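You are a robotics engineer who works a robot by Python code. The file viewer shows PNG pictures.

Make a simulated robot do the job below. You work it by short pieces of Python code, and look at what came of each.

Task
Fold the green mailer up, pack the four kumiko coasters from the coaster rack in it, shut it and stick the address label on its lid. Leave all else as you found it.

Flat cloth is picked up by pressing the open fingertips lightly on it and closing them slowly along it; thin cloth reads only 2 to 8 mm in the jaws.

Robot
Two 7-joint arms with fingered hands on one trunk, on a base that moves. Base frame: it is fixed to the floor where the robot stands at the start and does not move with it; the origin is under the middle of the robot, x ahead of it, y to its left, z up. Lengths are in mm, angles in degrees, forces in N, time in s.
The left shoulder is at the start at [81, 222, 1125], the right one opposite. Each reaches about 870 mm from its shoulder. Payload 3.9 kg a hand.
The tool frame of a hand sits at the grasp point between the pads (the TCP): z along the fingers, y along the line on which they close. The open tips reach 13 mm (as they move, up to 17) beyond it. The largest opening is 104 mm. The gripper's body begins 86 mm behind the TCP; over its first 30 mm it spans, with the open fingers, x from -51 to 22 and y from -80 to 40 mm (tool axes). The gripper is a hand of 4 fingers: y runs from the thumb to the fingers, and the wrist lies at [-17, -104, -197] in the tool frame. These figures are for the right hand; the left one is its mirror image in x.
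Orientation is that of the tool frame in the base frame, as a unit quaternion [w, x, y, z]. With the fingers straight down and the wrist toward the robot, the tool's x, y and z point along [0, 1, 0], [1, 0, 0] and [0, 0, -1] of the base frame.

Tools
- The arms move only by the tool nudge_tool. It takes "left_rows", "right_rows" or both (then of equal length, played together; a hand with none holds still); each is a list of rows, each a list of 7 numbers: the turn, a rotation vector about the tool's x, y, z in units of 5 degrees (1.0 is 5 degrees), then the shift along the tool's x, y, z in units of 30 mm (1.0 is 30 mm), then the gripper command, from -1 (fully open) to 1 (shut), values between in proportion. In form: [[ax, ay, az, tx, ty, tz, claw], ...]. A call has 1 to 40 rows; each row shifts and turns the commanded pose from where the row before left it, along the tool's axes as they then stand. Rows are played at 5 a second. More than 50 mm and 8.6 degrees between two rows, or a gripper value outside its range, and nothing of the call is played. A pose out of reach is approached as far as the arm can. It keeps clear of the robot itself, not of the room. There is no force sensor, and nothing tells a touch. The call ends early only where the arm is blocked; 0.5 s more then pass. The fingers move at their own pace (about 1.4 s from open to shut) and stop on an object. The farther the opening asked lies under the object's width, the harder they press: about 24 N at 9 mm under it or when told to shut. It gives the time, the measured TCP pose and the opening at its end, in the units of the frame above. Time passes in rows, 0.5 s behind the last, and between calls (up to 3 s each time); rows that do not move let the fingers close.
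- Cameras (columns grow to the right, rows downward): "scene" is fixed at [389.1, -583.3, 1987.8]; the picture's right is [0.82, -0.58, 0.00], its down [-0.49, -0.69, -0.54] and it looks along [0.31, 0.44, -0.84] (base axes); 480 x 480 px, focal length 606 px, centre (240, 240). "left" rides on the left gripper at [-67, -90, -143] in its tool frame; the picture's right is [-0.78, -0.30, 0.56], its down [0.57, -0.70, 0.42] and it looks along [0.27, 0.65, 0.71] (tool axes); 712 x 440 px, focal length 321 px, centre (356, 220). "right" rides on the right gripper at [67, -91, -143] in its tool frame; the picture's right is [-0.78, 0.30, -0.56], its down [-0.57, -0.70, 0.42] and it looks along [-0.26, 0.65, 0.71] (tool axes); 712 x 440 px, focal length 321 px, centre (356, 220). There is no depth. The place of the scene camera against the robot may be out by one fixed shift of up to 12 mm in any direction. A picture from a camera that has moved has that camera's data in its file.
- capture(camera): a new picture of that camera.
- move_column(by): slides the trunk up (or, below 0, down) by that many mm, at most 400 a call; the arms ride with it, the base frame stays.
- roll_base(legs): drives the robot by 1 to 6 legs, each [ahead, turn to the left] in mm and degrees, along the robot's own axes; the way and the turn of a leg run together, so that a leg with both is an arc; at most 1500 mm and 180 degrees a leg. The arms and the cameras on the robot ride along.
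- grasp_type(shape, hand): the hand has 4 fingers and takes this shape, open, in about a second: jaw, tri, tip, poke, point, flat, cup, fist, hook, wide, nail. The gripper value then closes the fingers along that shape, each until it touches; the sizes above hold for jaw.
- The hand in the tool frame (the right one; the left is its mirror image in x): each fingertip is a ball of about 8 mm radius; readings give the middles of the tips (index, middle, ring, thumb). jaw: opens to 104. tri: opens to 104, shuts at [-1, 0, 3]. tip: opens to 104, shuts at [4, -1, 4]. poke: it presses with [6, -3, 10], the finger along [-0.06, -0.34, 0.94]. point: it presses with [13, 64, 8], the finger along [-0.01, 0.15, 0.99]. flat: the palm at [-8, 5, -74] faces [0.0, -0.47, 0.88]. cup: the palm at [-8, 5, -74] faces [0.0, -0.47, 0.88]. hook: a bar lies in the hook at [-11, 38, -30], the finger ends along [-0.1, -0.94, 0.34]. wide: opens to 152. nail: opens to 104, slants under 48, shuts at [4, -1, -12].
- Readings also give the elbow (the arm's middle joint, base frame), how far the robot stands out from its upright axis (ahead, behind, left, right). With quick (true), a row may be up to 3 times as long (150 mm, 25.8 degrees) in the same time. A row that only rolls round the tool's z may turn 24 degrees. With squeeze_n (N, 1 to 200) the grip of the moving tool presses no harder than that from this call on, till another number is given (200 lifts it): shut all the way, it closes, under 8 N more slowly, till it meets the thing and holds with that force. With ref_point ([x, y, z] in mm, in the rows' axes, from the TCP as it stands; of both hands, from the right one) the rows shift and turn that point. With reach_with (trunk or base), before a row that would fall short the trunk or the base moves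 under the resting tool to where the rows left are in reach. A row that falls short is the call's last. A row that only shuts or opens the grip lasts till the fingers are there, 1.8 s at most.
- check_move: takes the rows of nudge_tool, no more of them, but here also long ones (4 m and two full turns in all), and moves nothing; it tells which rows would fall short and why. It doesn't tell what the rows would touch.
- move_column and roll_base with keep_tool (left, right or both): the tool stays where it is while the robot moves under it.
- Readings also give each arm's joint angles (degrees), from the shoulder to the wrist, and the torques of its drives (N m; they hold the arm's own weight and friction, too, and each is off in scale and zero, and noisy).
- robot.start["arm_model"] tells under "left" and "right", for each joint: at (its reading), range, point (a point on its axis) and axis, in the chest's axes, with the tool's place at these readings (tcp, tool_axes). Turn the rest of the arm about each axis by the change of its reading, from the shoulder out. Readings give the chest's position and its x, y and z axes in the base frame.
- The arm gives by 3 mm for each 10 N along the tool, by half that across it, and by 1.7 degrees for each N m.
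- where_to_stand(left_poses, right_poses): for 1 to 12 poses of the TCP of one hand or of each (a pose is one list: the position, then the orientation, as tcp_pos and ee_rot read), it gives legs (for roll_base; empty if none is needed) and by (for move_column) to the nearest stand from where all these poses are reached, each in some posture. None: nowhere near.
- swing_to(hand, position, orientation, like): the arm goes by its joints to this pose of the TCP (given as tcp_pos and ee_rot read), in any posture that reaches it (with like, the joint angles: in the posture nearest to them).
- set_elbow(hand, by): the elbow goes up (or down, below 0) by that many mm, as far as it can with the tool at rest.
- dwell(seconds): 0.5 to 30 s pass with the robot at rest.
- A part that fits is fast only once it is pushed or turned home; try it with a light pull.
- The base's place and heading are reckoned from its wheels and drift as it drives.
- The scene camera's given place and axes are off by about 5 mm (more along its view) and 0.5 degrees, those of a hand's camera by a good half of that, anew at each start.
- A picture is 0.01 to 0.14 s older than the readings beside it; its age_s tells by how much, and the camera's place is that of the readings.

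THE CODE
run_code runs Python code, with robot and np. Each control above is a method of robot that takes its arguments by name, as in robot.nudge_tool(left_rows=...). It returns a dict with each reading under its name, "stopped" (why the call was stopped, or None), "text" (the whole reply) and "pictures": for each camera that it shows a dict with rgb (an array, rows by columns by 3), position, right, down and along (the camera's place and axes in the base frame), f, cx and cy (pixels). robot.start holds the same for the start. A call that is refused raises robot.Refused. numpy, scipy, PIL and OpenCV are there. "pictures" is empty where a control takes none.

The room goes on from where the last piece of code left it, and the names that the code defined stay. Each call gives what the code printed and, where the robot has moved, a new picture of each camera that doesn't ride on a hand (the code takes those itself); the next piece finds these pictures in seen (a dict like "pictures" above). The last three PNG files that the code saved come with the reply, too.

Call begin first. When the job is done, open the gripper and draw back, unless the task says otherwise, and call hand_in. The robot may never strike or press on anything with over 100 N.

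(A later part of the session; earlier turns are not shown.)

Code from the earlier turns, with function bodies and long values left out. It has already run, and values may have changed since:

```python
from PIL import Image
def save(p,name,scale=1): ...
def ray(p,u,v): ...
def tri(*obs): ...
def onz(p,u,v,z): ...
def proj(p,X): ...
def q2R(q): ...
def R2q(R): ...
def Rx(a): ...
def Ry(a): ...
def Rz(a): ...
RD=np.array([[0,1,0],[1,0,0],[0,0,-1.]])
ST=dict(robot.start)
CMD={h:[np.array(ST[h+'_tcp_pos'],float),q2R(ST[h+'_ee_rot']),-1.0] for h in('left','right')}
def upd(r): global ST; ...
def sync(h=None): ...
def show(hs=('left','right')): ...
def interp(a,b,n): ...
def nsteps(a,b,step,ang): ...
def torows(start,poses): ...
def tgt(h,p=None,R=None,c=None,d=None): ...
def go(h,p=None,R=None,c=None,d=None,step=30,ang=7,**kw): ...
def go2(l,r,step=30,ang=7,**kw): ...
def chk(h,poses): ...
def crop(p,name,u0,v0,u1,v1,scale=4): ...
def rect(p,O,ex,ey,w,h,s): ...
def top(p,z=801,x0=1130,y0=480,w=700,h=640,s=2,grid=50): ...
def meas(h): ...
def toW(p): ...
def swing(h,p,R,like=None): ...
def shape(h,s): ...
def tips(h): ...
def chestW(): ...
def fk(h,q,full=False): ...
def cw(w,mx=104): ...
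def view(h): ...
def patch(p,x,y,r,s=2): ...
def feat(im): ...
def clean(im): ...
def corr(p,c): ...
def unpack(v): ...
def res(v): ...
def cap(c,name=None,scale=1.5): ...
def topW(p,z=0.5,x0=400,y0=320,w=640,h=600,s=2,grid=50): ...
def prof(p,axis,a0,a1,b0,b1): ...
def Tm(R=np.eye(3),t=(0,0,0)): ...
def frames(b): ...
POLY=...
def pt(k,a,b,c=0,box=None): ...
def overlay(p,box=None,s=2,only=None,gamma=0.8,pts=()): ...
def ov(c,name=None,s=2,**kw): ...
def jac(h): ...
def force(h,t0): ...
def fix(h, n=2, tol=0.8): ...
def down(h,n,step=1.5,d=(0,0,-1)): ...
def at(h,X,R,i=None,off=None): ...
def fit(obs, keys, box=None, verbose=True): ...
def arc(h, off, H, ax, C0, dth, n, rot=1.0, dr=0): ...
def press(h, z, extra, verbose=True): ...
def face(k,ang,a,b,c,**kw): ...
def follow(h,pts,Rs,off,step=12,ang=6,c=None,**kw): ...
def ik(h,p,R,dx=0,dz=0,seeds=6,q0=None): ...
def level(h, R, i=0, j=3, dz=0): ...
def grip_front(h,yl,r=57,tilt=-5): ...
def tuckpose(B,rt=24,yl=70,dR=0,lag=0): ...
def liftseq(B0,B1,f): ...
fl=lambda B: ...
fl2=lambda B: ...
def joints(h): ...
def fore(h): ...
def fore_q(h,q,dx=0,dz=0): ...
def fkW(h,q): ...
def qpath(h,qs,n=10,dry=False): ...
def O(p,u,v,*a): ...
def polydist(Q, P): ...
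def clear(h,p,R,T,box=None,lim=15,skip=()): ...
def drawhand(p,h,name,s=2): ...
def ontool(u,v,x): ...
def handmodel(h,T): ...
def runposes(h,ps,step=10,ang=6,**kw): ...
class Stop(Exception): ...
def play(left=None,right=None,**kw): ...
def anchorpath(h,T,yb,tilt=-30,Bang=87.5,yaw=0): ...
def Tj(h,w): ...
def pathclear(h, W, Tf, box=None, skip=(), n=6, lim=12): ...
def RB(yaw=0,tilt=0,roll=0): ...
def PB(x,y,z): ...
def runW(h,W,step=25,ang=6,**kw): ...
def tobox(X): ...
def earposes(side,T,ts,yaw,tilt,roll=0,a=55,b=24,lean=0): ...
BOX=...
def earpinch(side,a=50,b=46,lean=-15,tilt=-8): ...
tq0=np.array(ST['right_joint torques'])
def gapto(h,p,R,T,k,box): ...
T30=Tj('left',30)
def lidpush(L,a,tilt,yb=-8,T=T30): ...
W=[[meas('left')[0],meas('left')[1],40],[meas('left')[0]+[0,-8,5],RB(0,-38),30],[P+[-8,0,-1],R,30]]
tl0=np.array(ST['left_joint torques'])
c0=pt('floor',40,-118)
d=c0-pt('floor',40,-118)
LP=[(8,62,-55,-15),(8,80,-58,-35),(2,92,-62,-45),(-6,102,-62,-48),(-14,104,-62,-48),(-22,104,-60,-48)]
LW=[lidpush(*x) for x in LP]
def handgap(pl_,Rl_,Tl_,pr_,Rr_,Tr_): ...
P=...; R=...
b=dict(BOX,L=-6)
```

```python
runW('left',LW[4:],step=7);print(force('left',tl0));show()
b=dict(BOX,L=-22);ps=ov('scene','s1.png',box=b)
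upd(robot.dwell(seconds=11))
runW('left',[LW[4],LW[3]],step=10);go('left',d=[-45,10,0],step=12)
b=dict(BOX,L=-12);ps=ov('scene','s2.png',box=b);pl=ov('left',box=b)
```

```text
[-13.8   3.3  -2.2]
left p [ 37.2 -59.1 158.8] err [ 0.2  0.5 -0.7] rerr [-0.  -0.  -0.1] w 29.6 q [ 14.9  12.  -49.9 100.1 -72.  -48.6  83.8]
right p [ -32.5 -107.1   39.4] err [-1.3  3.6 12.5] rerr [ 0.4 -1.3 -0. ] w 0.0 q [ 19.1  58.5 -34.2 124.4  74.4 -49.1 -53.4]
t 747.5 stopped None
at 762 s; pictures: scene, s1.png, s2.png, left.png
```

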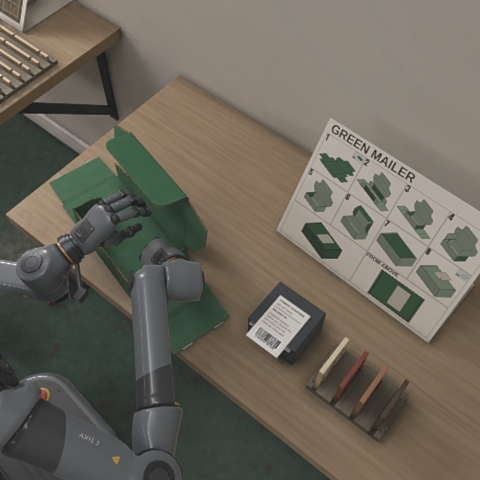

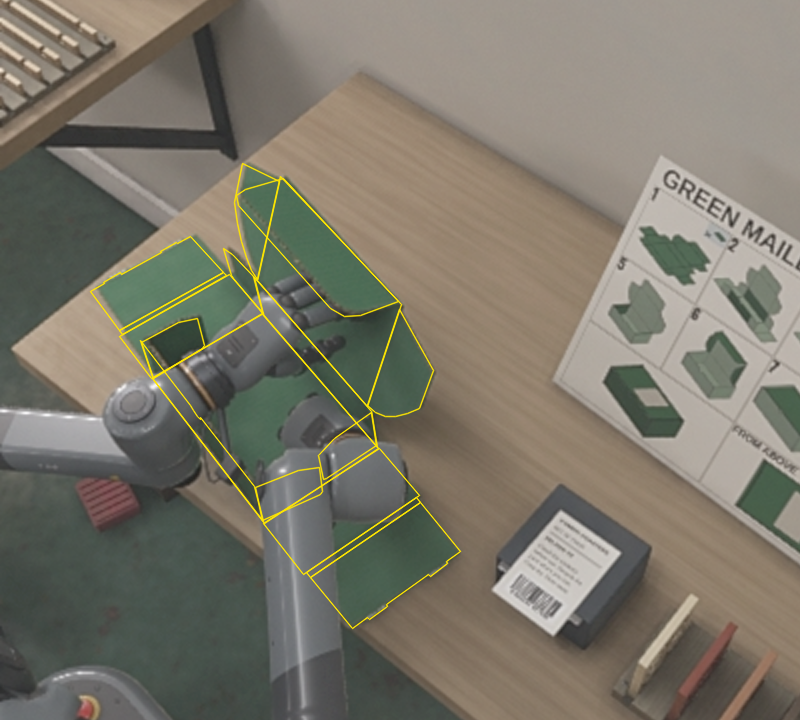

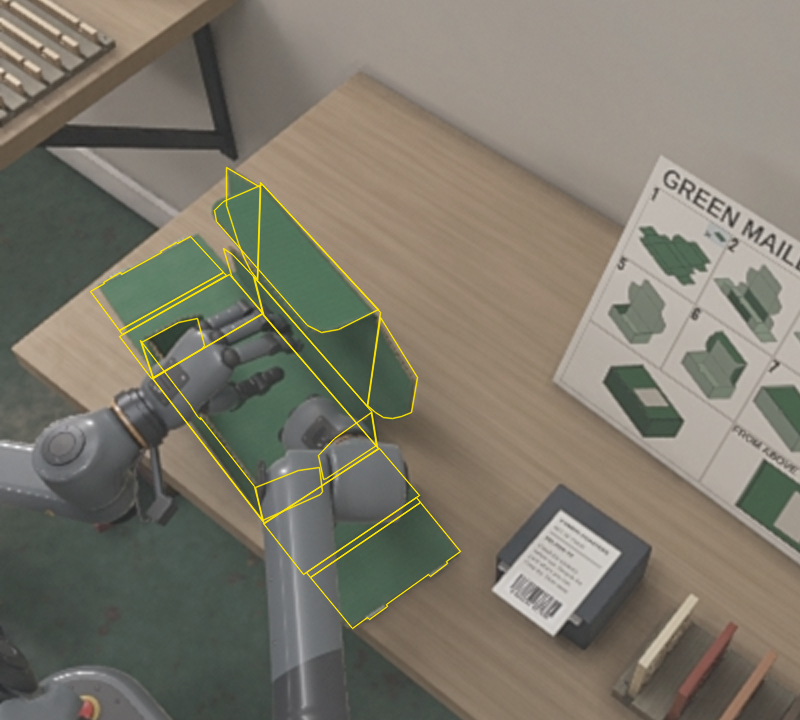

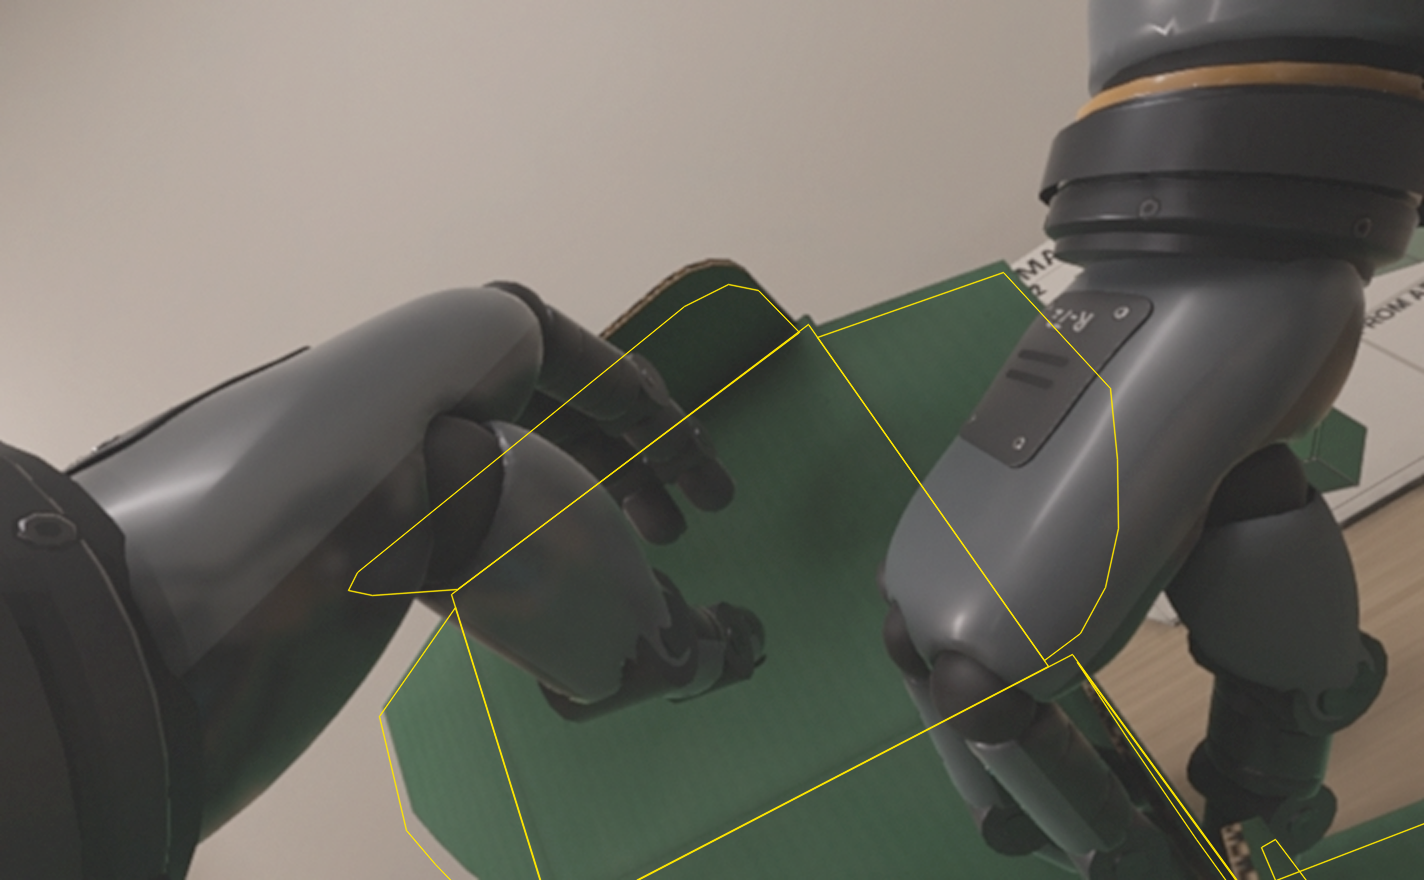

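```python
go('left',p=[-70,60,175],R=RB(-10,-40),step=30)
go('left',p=[-50,270,170],R=Rz(-55)@Ry(-20)@RD,step=35)
go('right',d=[0,0,14],step=4);sync('right');go('right',c=cw(36));go('right')
go('right',d=-CMD['right'][1][:,2]*55,step=12)
go('right',d=[-15,-40,30],step=20)
go('right',p=[-85,-230,150],R=Rz(50)@Ry(-20)@RD,step=30)
shape('left','tip')
BOX.update(B=85,L=-10)
pr=ov('right');pl=ov('left');show()
```

```text
left p [-66.5  70.4 171.6] err [ -16.5 -199.6    1.6] rerr [-11.6 -15.6  35.5] w 91.2 q [ -4.6  35.2 -39.  143.8 -21.9 -52.6  44. ]
right p [ -85.  -229.7  151.2] err [0.  0.3 1.2] rerr [0.  0.1 0.1] w 36.3 q [-20.6  74.6  15.5 139.   93.7 -42.  -19.1]
t 771.9 stopped None
at 773 s; pictures: scene, right.png, left.png
```

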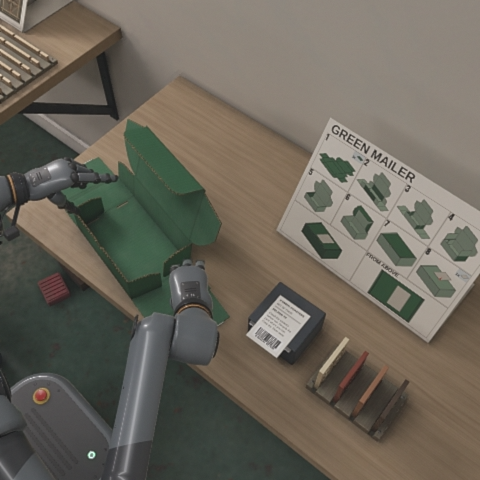

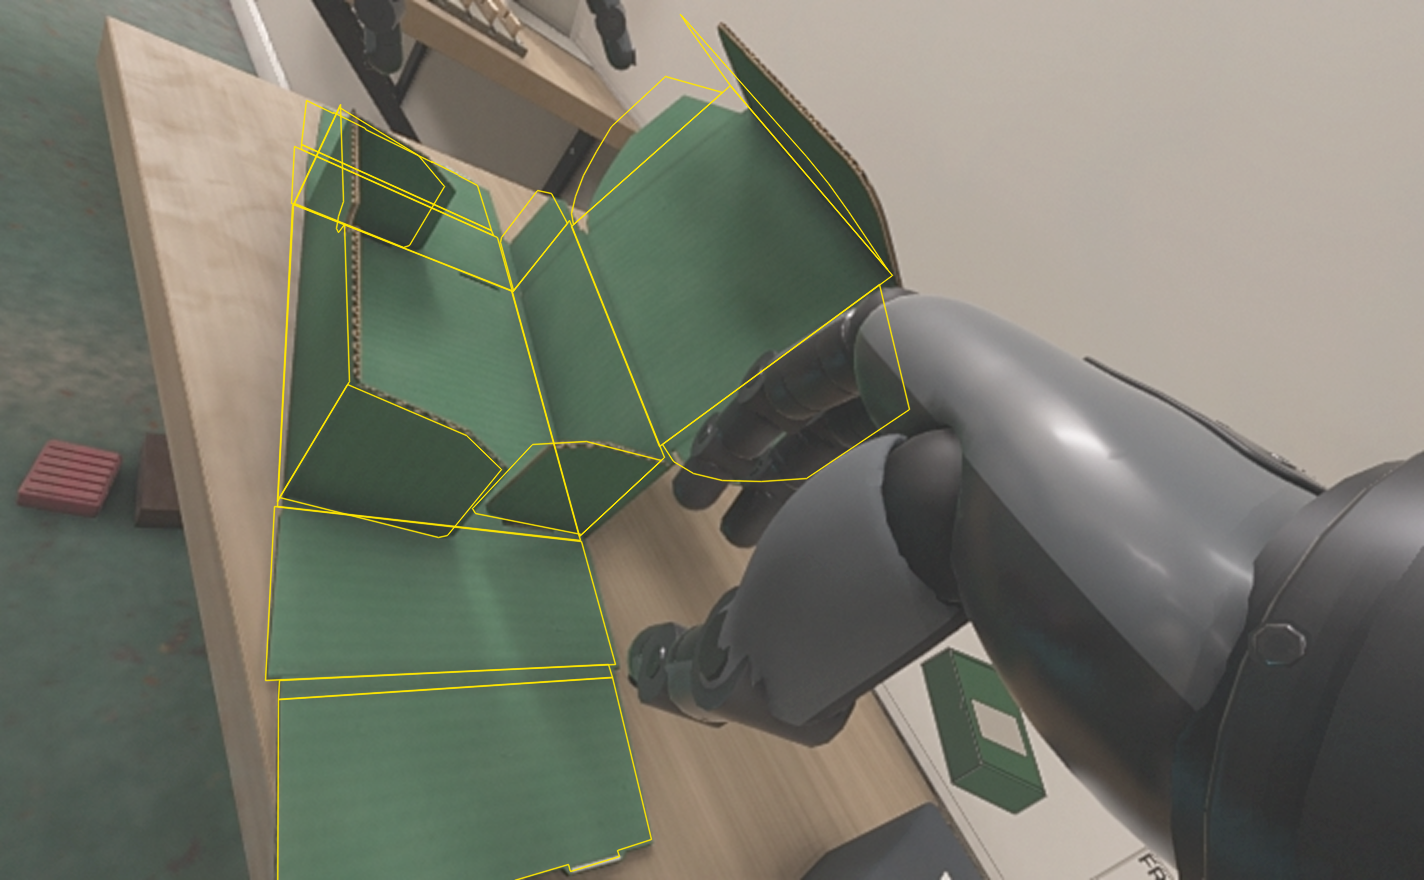

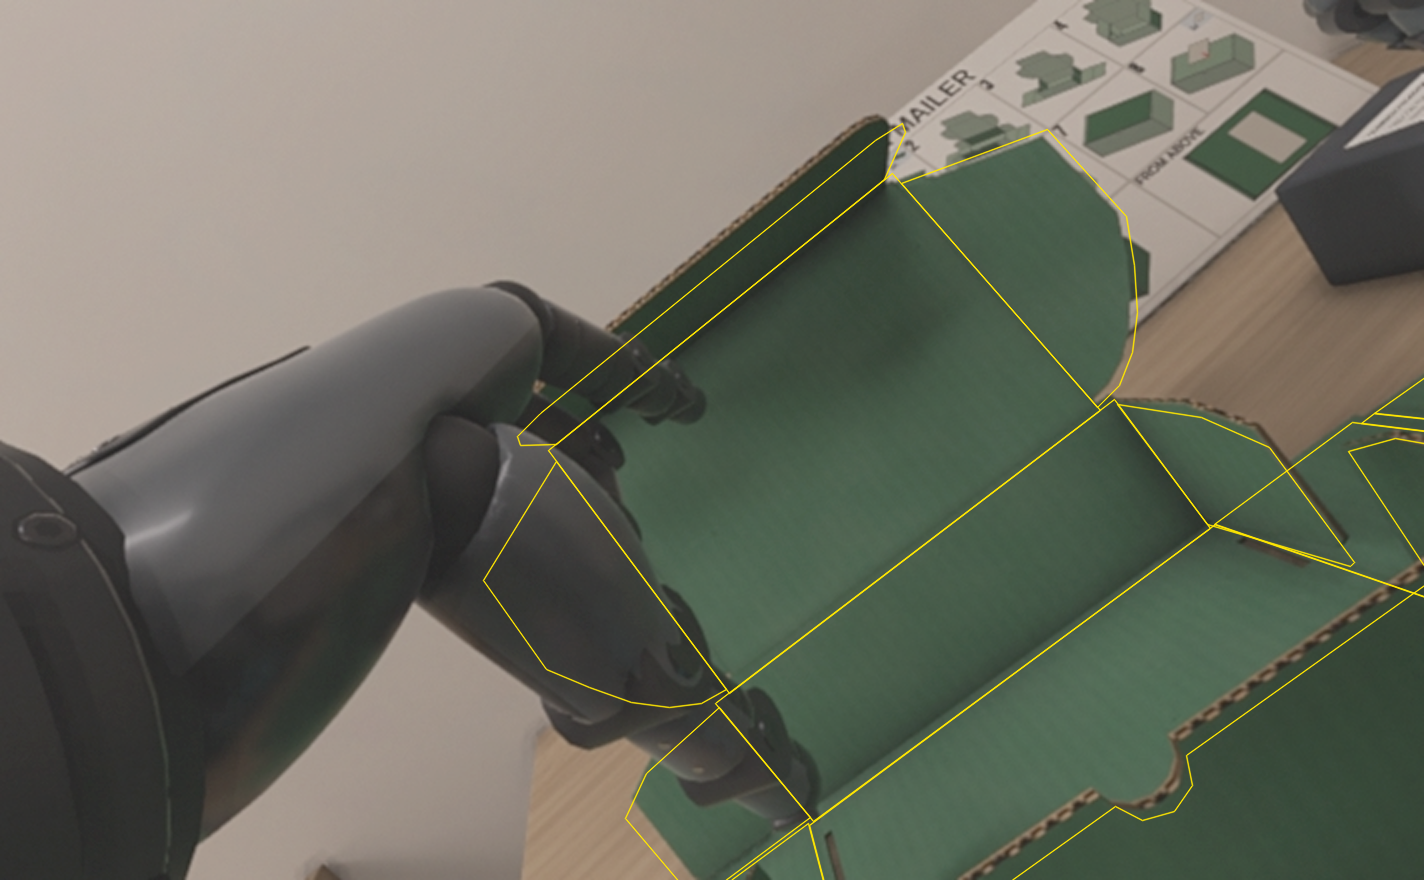

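```python
sync()
def play(left=None,right=None,**kw):
    seq={k:v for k,v in (('left',left),('right',right)) if v is not None}
    n=max(len(v) for v in seq.values())
    for k in seq: seq[k]=list(seq[k])+[seq[k][-1]]*(n-len(seq[k]))
    for i in range(0,n,40):
        args={k+'_rows':torows(CMD[k],v[i:i+40]) for k,v in seq.items()}
        r=upd(robot.nudge_tool(**args,**kw))
        for k,v in seq.items(): CMD[k]=list(v[i:i+40][-1])
        head=r['text'].split('time_s')[0]
        if r['stopped'] or 'short' in r['text'] or 'reach' in head:
            print('STOPPED',r['stopped'],head,[l for l in r['text'].split('\n') if 'short' in l]);show();sync();raise Stop(r['stopped'])
    return r
BOX=fit([O(pr,266,679,'Sr',77.2,-77.5),O(pr,281,505,'Sr',0,-77.5),O(pr,615,664,'Sr',77.2,77.5),O(pr,651,840,'Ir',74.8,71),O(pr,321,108,'Il',74.8,71),O(pr,752,108,'L',149.7,109.7),O(pr,684,96,'Wl',67.5,-118.5),O(pr,551,198,'EBl',72,-58.5),O(pr,356,385,'F',76.5,118),O(pr,354,110,'F',76.5,-118),O(pr,673,461,'B',77.2,-118),O(pr,549,446,'EBr',72,58.5),O(pl,887,182,'L',149.7,-109.7),O(pl,1113,402,'B',77.2,-118),O(pl,1258,424,'EBr',72,58.5),O(pl,1176,738,'F',76.5,10),O(pr,720,25,'T',63,99)],['x','y','yaw','B','L','F','EBr','T'])
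r=upd(robot.move_column(by=70));sync();print(r['stopped'],chestW()[0]);print(r['text'][:200])
go('left',p=[-40,280,200],R=Rz(-55)@Ry(-20)@RD,step=35);show()
TT_l=np.array(ST['left_fingertips']);print(TT_l)
pl=ov('left')
```

```text
{'x': -39.9, 'y': 8.7, 'yaw': -8.1, 'B': 81.0, 'L': -9.8, 'F': 92.7, 'EBr': 87.8, 'T': 83.8} res [ 0.4  0.4 -0.8  0.8  1.1  2.1  0.4  2.7 -1.5 -1.  -2.  -0.  -0.5 -0.1 -1.3  0.   1.  -0.8 -0.7  0.2  0.8  1.4  1.2  1.   1.7  0.6 -1.6 -2.8  0.2  1.5 -2.4
  3.3  0.4  0.7]
None [-537.2    1.   417.7]
time_s: 776.9
left_tcp_pos: [591.7, 214.6, 1040.8]
left_ee_rot: [0.253, 0.715, 0.614, 0.219]
left_gripper_width: 96.8
left_shape: tip
left_fingertips: [[-12.0, 58.2, 2.4], [10.5, -4.3, -46.0], [29.8, 
STOPPED None  ['left hand out of reach, approached as far as the arm can: row 1 (row 1: joint 4 at its end (1 is at the shoulder); short by 30.0 mm and 5.0 degrees)']
left p [-64.6  72.2 239.5] err [ -24.6 -207.8   39.5] rerr [-11.6 -15.6  35.5] w 96.8 q [ -2.5  40.3 -39.8 143.8 -22.3 -52.5  49.6]
right p [ -85.8 -229.6  221. ] err [-0.4 -0.1  0.4] rerr [0. 0. 0.] w 36.3 q [-20.9  75.3  15.8 139.   94.2 -41.5 -19.1]
t 777.6 stopped None
Traceback (most recent call last):
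  File "code117", line 16, in <module>
    go('left',p=[-40,280,200],R=Rz(-55)@Ry(-20)@RD,step=35);show()
    ~~^^^^^^^^^^^^^^^^^^^^^^^^^^^^^^^^^^^^^^^^^^^^^^^^^^^^^
  File "code3", line 54, in go
    return play(**{h:interp(CMD[h],b,n)},**kw)
  File "code117", line 12, in play
    print('STOPPED',r['stopped'],head,[l for l in r['text'].split('\n') if 'short' in l]);show();sync();raise Stop(r['stopped'])
                                                                                                        ^^^^^^^^^^^^^^^^^^^^^^^^
Stop: None
at 778 s; pictures: scene
```

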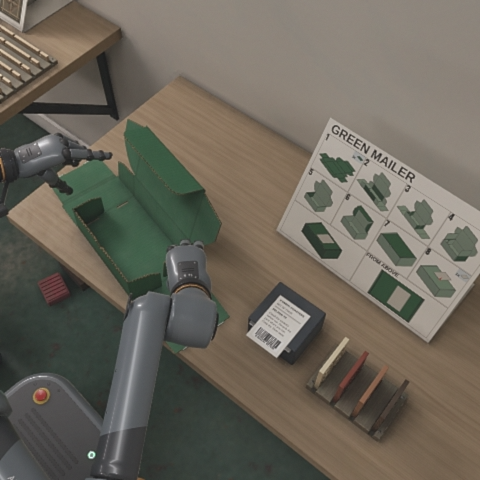

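```python
W=[[meas('left')[0],meas('left')[1],0],[np.array([-35,85,190.]),Rz(-25)@Ry(-20)@RD,0],[np.array([-20,200,170.]),Rz(-45)@Ry(-15)@RD,0],[np.array([-20,280,170.]),Rz(-58)@Ry(-18)@RD,0]]
TT_l=np.array(ST['left_fingertips']);print(TT_l)
pathclear('left',W,lambda w:TT_l);chk('left',W[1:])
runposes('left',W[1:],step=30);show()
pl=ov('left')
```

```text
[[-12.   58.2   2.4]
 [ 10.5  -4.3 -46. ]
 [ 29.8  -7.7 -54.3]
 [  0.2 -60.4   0.9]]
[-35.  85. 190.] {} ik 0.0 6.7 fore [-213.  123.  320.] elb [-422.  339.  157.]
[-20. 200. 170.] {} ik 0.0 14.6 fore [-152.  271.  343.] elb [-430.  423.  212.]
[-20. 280. 170.] {} ik 0.0 28.2 fore [-118.  380.  358.] elb [-437.  478.  283.]
every row is in reach
left fingertips at the last pose, as now bent (base frame): [[627.0, 378.0, 989.0], [594.0, 448.0, 1017.0], [605.0, 465.0, 1023.0], [560.0, 470.0, 955.0]]
left p [-18.  276.4 168.6] err [ 2.  -3.6 -1.4] rerr [ 0.  -0.1 -0.4] w 96.8 q [  2.7  78.2  -6.6 114.9 113.7 -46.9 -46.1]
right p [ -85.6 -229.6  221. ] err [ 0.2 -0.   0. ] rerr [0. 0. 0.] w 36.3 q [-20.9  75.3  15.7 139.   94.2 -41.4 -19.1]
t 782.4 stopped None
at 782 s; pictures: scene, left.png
```

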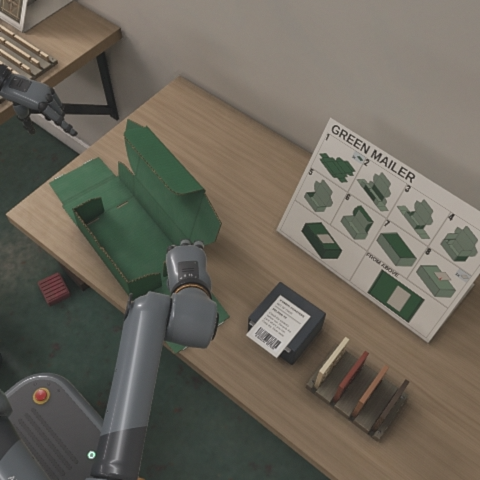

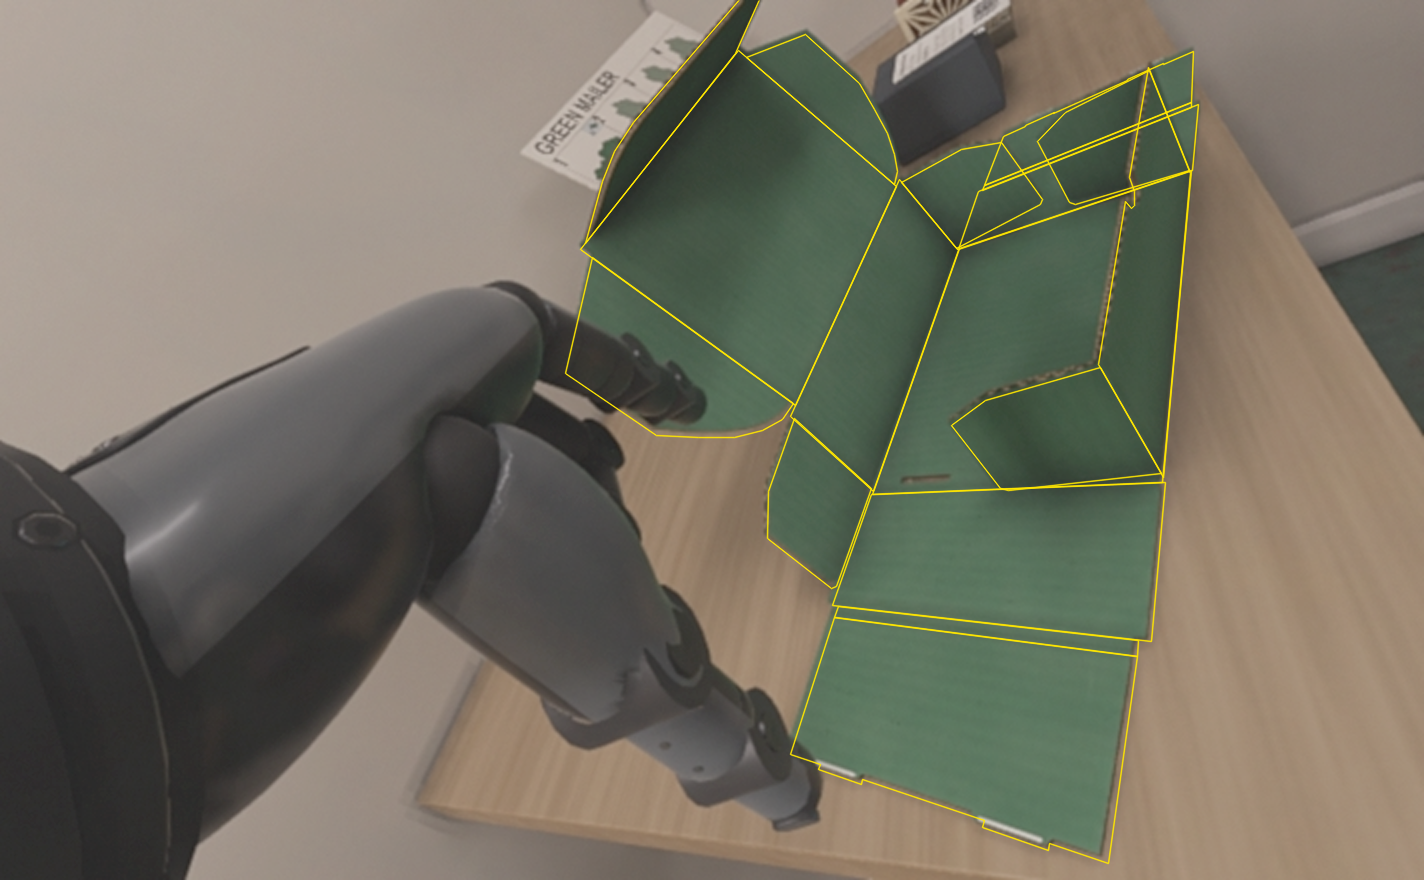

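```python
T80r=Tj('right',80)
AP=anchorpath('right',T80r,0,Bang=88);Pf,Rf=AP[-1]
W=[[meas('right')[0],meas('right')[1],36],[np.array([-45,-190,170.]),RB(35,-20),36],[PB(5,-60,130),RB(10,-25),36],[PB(15,0,110),RB(0,-30),45],[PB(20,0,60),RB(0,-30),65],[Pf+[-5,0,8],Rf,80],[Pf,Rf,80]]
pathclear('right',W,lambda w:Tj('right',w));chk('right',W[1:])
b0=dict(BOX);BOX['B']=84
ts=[-14,0,10,20,30,40,50,60,70,80,90,100,107,114];yw=np.interp(ts,[-14,20,111],[80,75,50])
EP=earposes('l',TT_l,ts,yw,4,5,a=57,b=20);BOX=b0
for P,R,t in EP[::2]:
    print('  ',t,P,clear('left',P,R,TT_l,dict(BOX,B=84,EBl=max(t,0))),ik('left',P,R,seeds=1)[::2],handgap(P,R,TT_l,Pf,Rf,T80r))
P0,R0,_=EP[0]
pre=[[meas('left')[0],meas('left')[1],0],[P0+[-20,45,125],R0,0],[P0+[12,30,70],R0,0],[P0+[8,6,25],R0,0],[P0,R0,0]]
pathclear('left',pre,lambda w:TT_l);chk('left',pre[1:]+EP);
```

```text
[ -45. -190.  170.] {} ik 0.0 4.8 fore [-225. -246.  287.] elb [-464. -490.  304.]
[-43. -51. 130.] {} ik 0.0 21.8 fore [-239.  -25.  232.] elb [-505. -215.  131.]
[-25.   7. 110.] {} ik 0.0 22.9 fore [-231.   48.  178.] elb [-461. -200.  130.]
[-20.   6.  60.] {'F': (10, 'thumb')} ik 0.0 24.1 fore [-198.  -29.  219.] elb [-473. -211.  129.]
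[-20.   6.  45.] {'F': (9, 'thumb'), 'floor': (9, 'thumb')} ik 0.0 29.3 fore [-195.  -22.  209.] elb [-443. -244.  131.]
[-15.   6.  37.] {'floor': (1, 'thumb'), 'F': (9, 'thumb'), 'B': (7, 'idx'), 'table': (4, 'thumb')} ik 0.0 28.9 fore [-189.  -21.  202.] elb [-435. -247.  132.]
every row is in reach
right fingertips at the last pose, as now bent (base frame): [[678.0, 171.0, 848.0], [679.0, 151.0, 848.0], [678.0, 130.0, 850.0], [633.0, 161.0, 823.0]]
   -14 [ 95.1 221.8  22.4] {'EBl': (9, 'idx')} (0.0, 35.4) 150
   10 [ 69.  230.4  24.8] {'EBl': (-3, 'idx'), 'Sl': (10, 'idx')} (0.0, 38.5) 151
   30 [ 44.7 229.9  26.9] {'EBl': (-1, 'idx'), 'Sl': (12, 'idx')} (0.0, 42.3) 147
   50 [ 20.6 222.2  28.7] {'EBl': (0, 'idx'), 'Sl': (14, 'idx')} (0.0, 46.7) 138
   70 [  0.1 208.1  30. ] {'EBl': (0, 'idx')} (0.0, 45.3) 124
   90 [-14.8 189.2  30.8] {'EFl': (15, 'idx'), 'EBl': (0, 'idx')} (0.0, 38.7) 106
   107 [-22.1 171.   30.8] {'EFl': (13, 'idx'), 'EBl': (0, 'idx')} (0.0, 34.9) 90
[ 75. 267. 147.] {} ik 0.0 26.5 fore [ 83. 311. 381.] elb [-243.  407.  343.]
[107. 252.  92.] {} ik 0.0 28.2 fore [123. 294. 327.] elb [-213.  356.  327.]
[103. 228.  47.] {} ik 0.0 33.0 fore [121. 270. 282.] elb [-213.  341.  311.]
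[ 95. 222.  22.] {'EBl': (6, 'idx')} ik 0.0 35.4 fore [113. 263. 257.] elb [-218.  340.  300.]
every row is in reach
left fingertips at the last pose, as now bent (base frame): [[646.0, 262.0, 828.0], [626.0, 324.0, 879.0], [639.0, 339.0, 886.0], [576.0, 357.0, 838.0]]
at 786 s; pictures: scene
```

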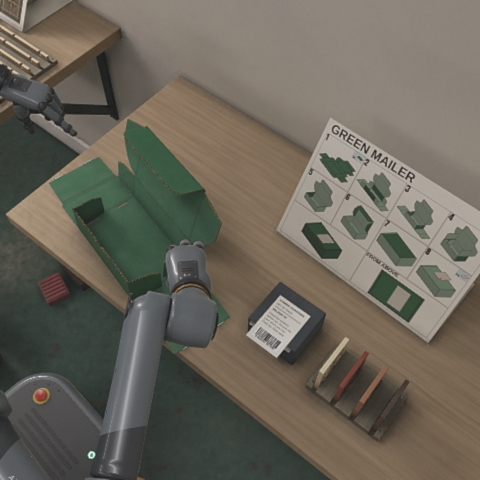

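```python
runW('right',W[1:4],step=28);runW('right',W[4:6],step=14);go('right',p=Pf+[0,0,6],step=6);fix('right')
press('right',Pf[2],11);print(tobox(tips('right')))
runposes('left',pre[1:3],step=30);runposes('left',pre[3:],step=14);fix('left')
runposes('left',EP[1:7],step=7);show()
b=dict(BOX,B=86,EBl=50);pr=ov('right',box=b);pl=ov('left',box=b)
```

```text
right press meas [-17.9   7.7  37.2] F [ 1.5  2.6 15. ] tipz [56.7 56.8 59.4 12. ]
[[ 64.5  13.   56.7]
 [ 65.9  -9.3  56.8]
 [ 63.9 -31.4  59.4]
 [-16.7  -0.3  12. ]]
left p [ 20.  222.6  28.9] err [-0.6  0.3  0.2] rerr [ 0.1 -0.1 -0.1] w 96.1 q [ 33.9  53.  -39.6  88.7  89.7 -67.4 -48.4]
right p [-19.6   7.3  38.5] err [-2.9  0.5 12.3] rerr [0.2 1.  0.4] w 74.7 q [  8.4  12.7 -57.2  95.3 -50.8 -68.2  81.3]
t 806.9 stopped None
at 808 s; pictures: scene, right.png, left.png
```

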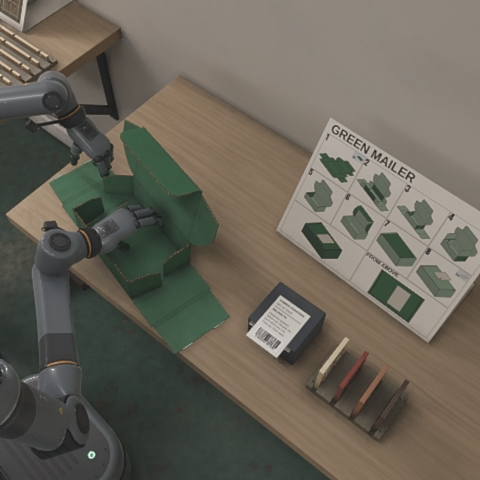

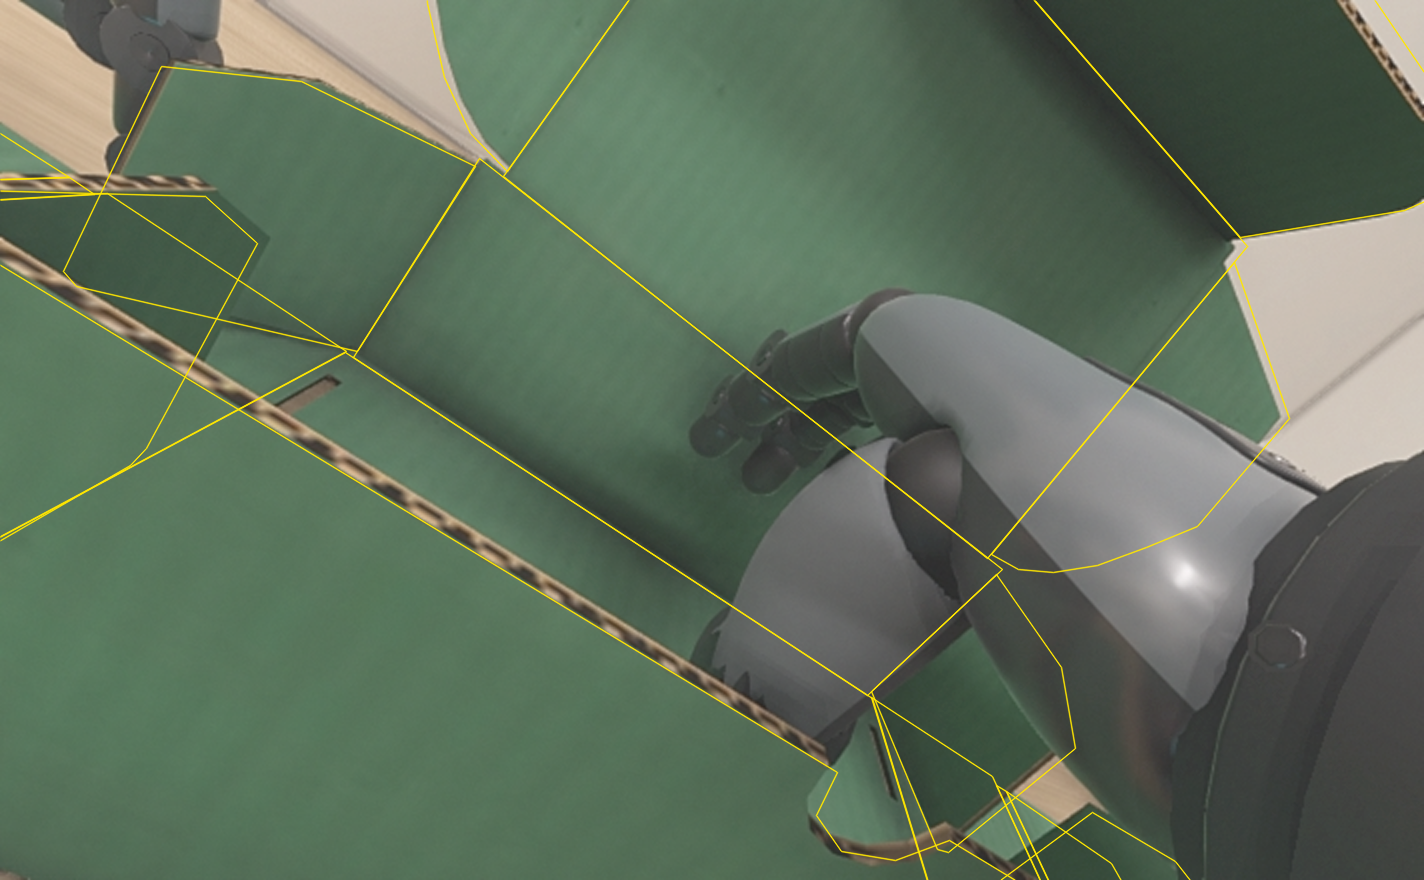

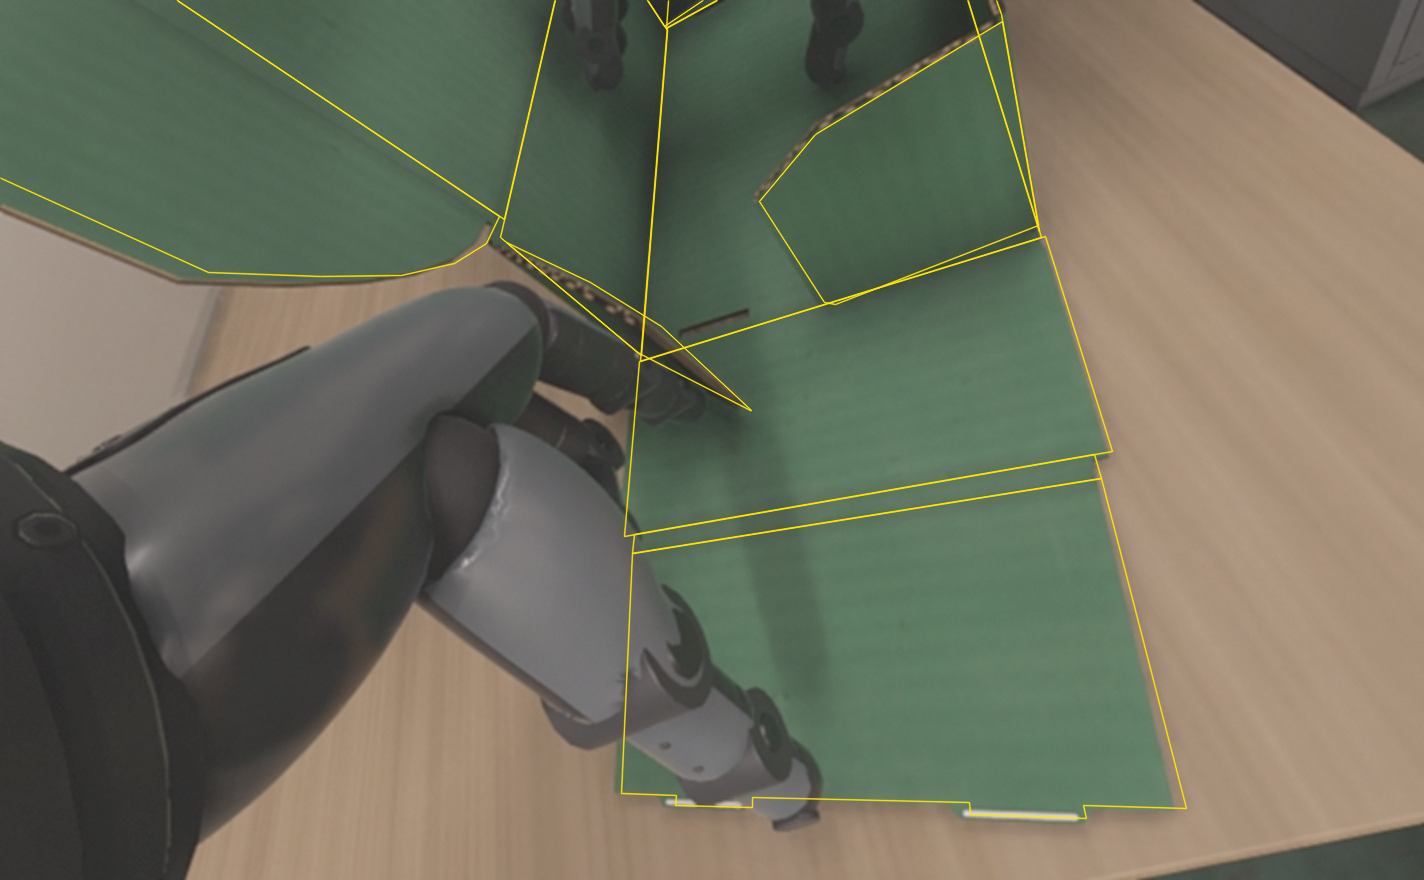

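```python
runposes('left',EP[7:],step=7);show(['left'])
b=dict(BOX,B=83,EBl=113);pl=ov('left','l1.png',box=b)
upd(robot.dwell(seconds=18))
runposes('left',EP[-2:6:-1],step=8)
go('left',d=[0,30,40],step=20)
go('left',p=[-20,270,130],R=Rz(-62)@Ry(-18)@RD,step=30)
BOX.update(EBl=90,B=81)
pl=ov('left','l2.png');pr=ov('right')
```

```text
left p [-23.7 163.9  31. ] err [-0.9  0.3  0.4] rerr [ 0.1 -0.  -0.4] w 88.9 q [ 25.8  56.9 -42.9 109.1  71.4 -55.8 -14.6]
t 813.5 stopped None
at 840 s; pictures: scene, l1.png, l2.png, right.png
```

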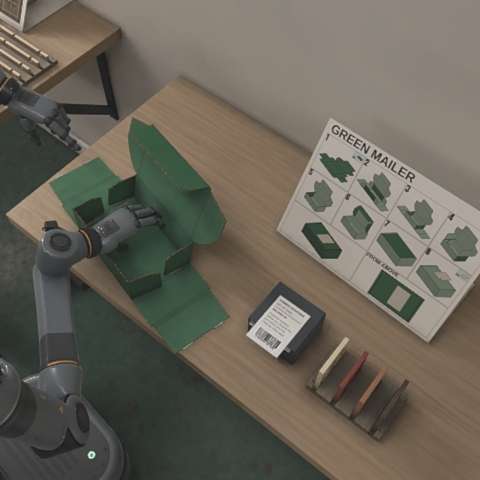

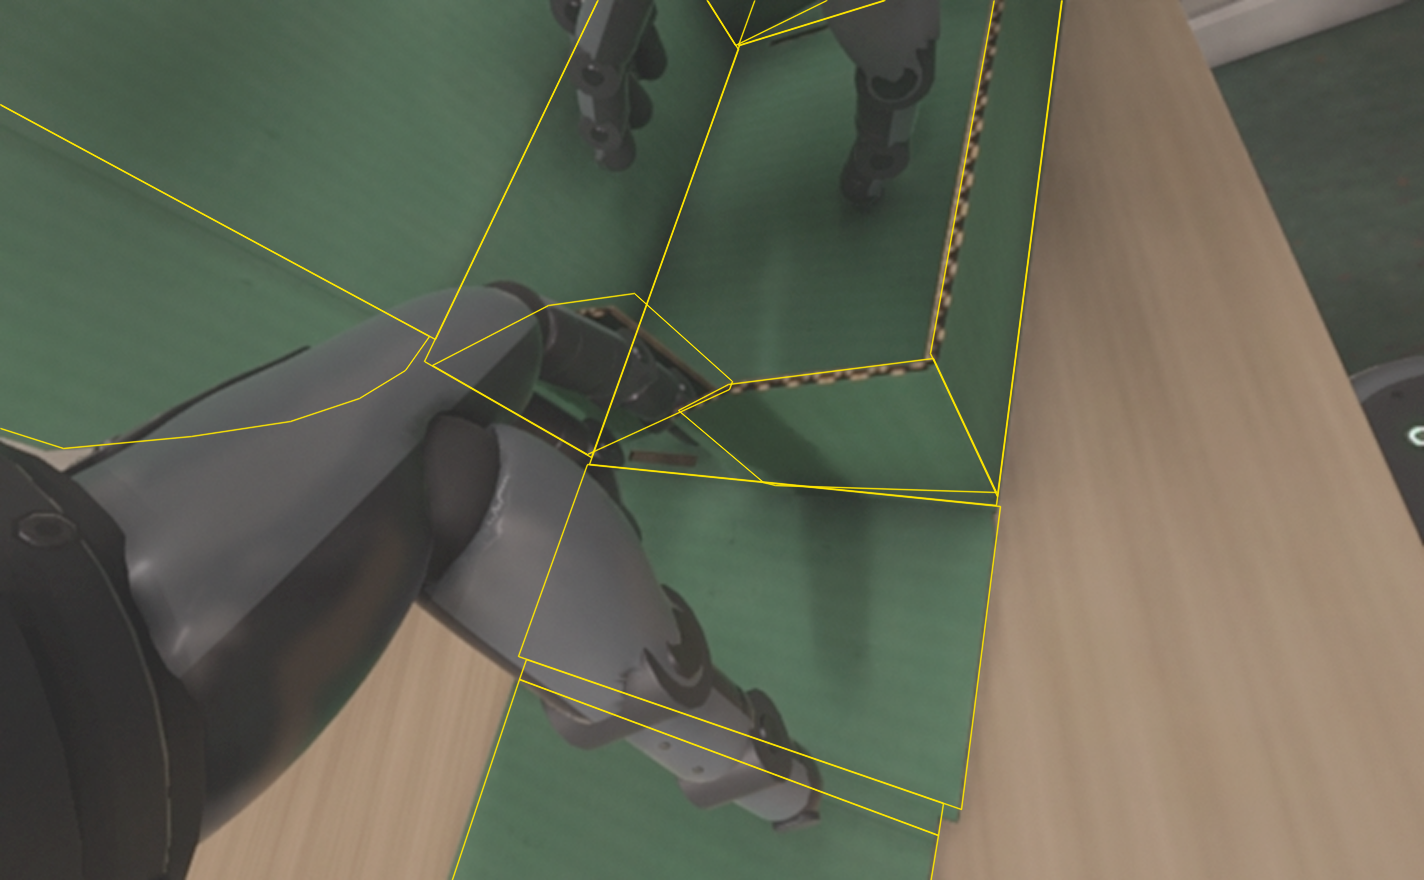

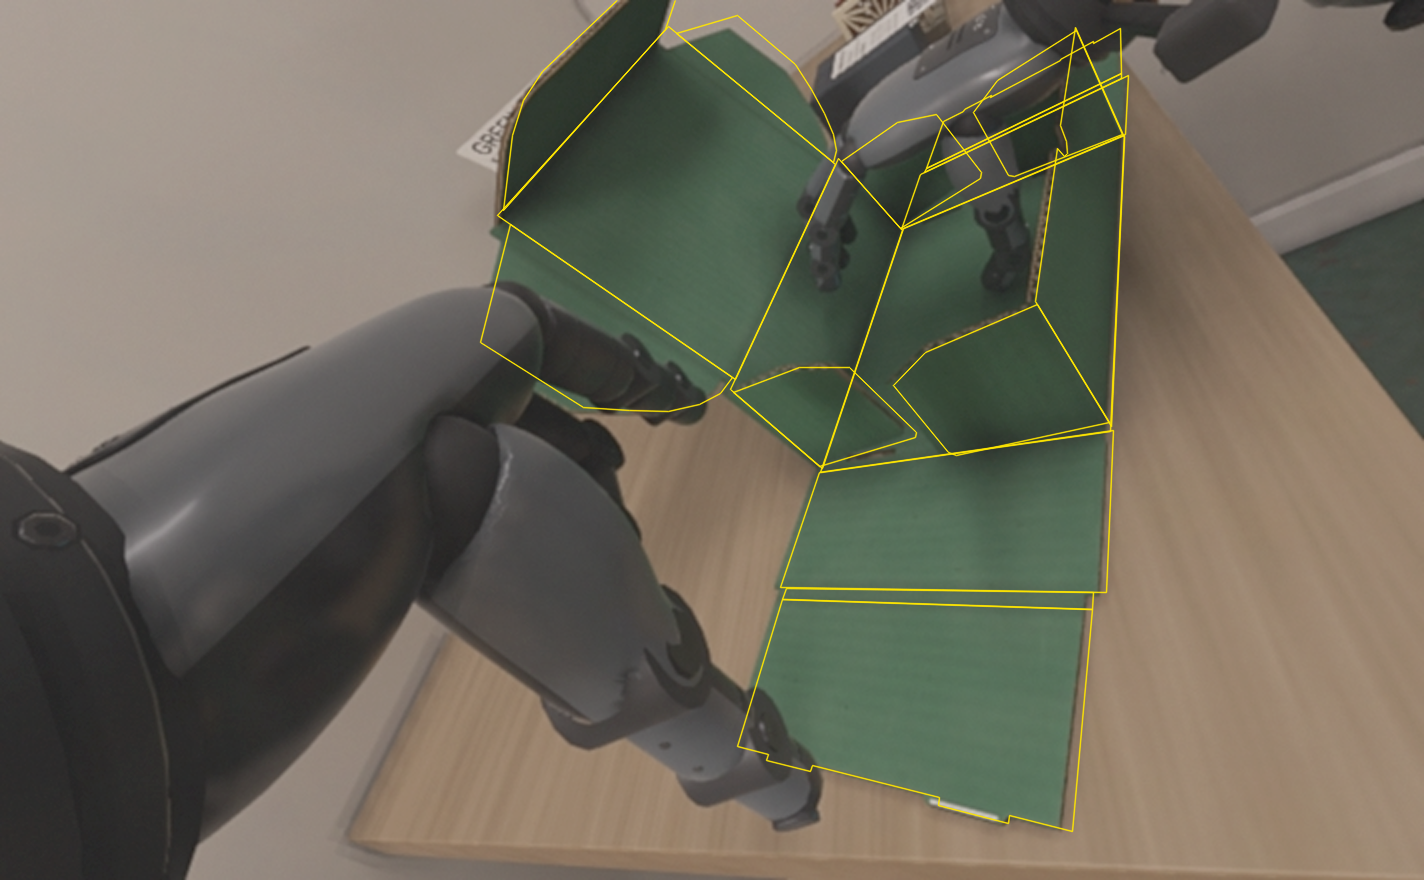

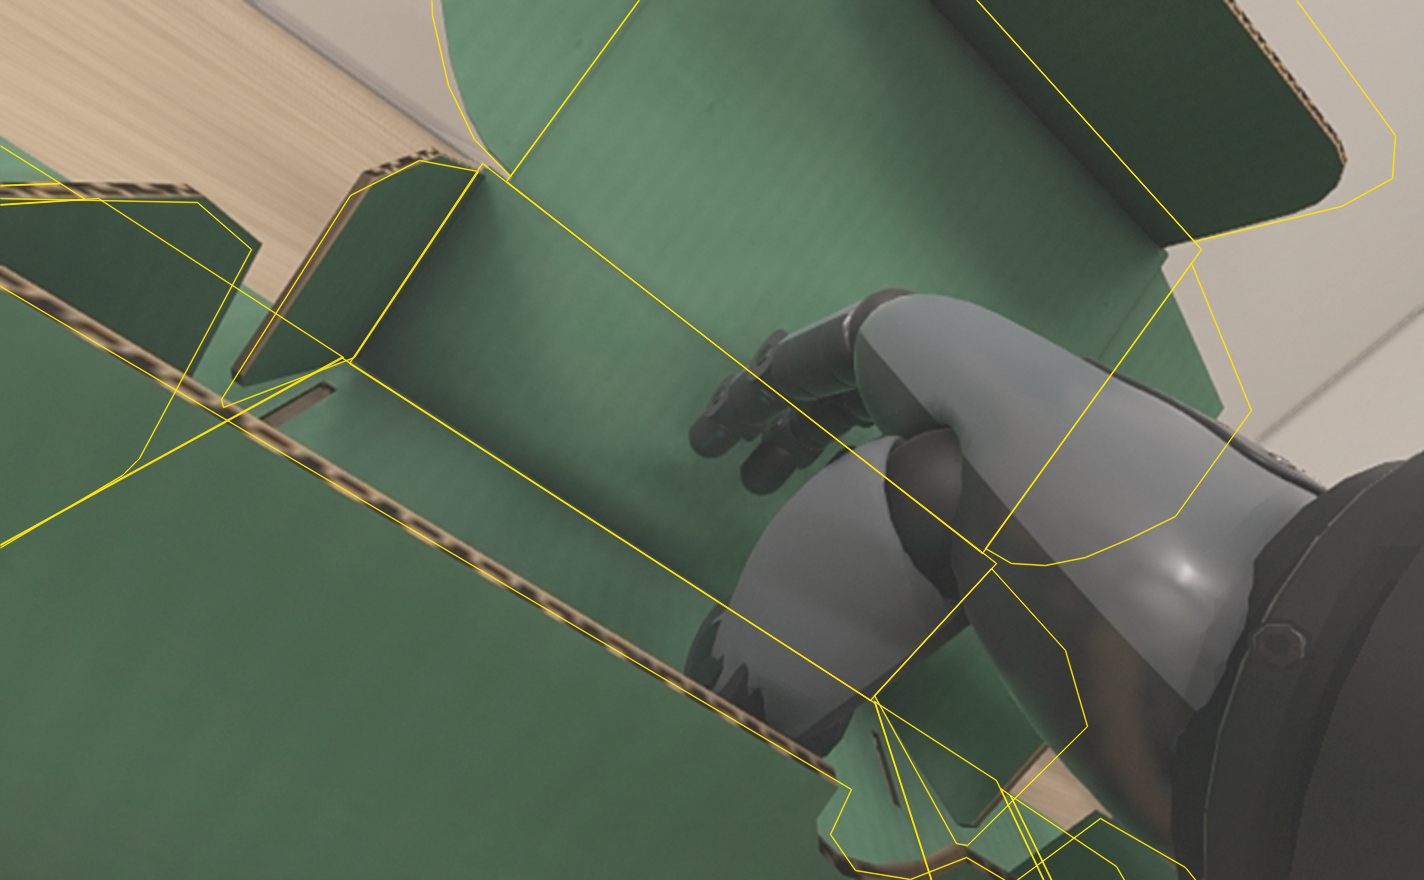

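```python
BOX=fit([O(pl,1106,593,'Sl',77.2,77.5),O(pl,777,587,'Sl',77.2,-77.5),O(pl,1063,826,'Il',74.8,71),O(pl,492,233,'L',149.7,109.7),O(pl,728,29,'Wr',67.5,118.5),O(pl,838,367,'EBl',72,-58.5),O(pl,1033,302,'F',76.5,-118),O(pl,890,384,'EFl',72,58.5),O(pr,1166,255,'L',149.7,-109.7),O(pr,1223,408,'Wr',67.5,118.5),O(pr,366,174,'EBl',72,-58.5),O(pr,236,372,'EBl',72,-5.5),O(pr,1340,150,'T',66,-92)],['x','y','yaw','B','L','F','EBl','EFl','T'])
a=cap('left');upd(robot.dwell(seconds=20));b=cap('left')
A=np.asarray(a['rgb']).astype(float);B_=np.asarray(b['rgb']).astype(float)
Image.fromarray(np.clip(128+3*(A-B_),0,255).astype(np.uint8)).resize((1068,660)).save('d.png')
pl=ov('left')
```

```text
{'x': -38.9, 'y': 7.8, 'yaw': -8.3, 'B': 77.2, 'L': -10.2, 'F': 92.2, 'EBl': 88.2, 'EFl': 86.8, 'T': 79.0} res [-2.6 -0.8  0.7 -0.4  1.   1.1 -0.1  0.6  0.4  0.8 -2.2  0.1 -0.1 -0.3  0.4  0.1  0.2  0.3 -1.1 -0.   1.1 -0.1 -1.7  1.7  0.9  0.3]
at 863 s; pictures: scene, d.png, left.png
```

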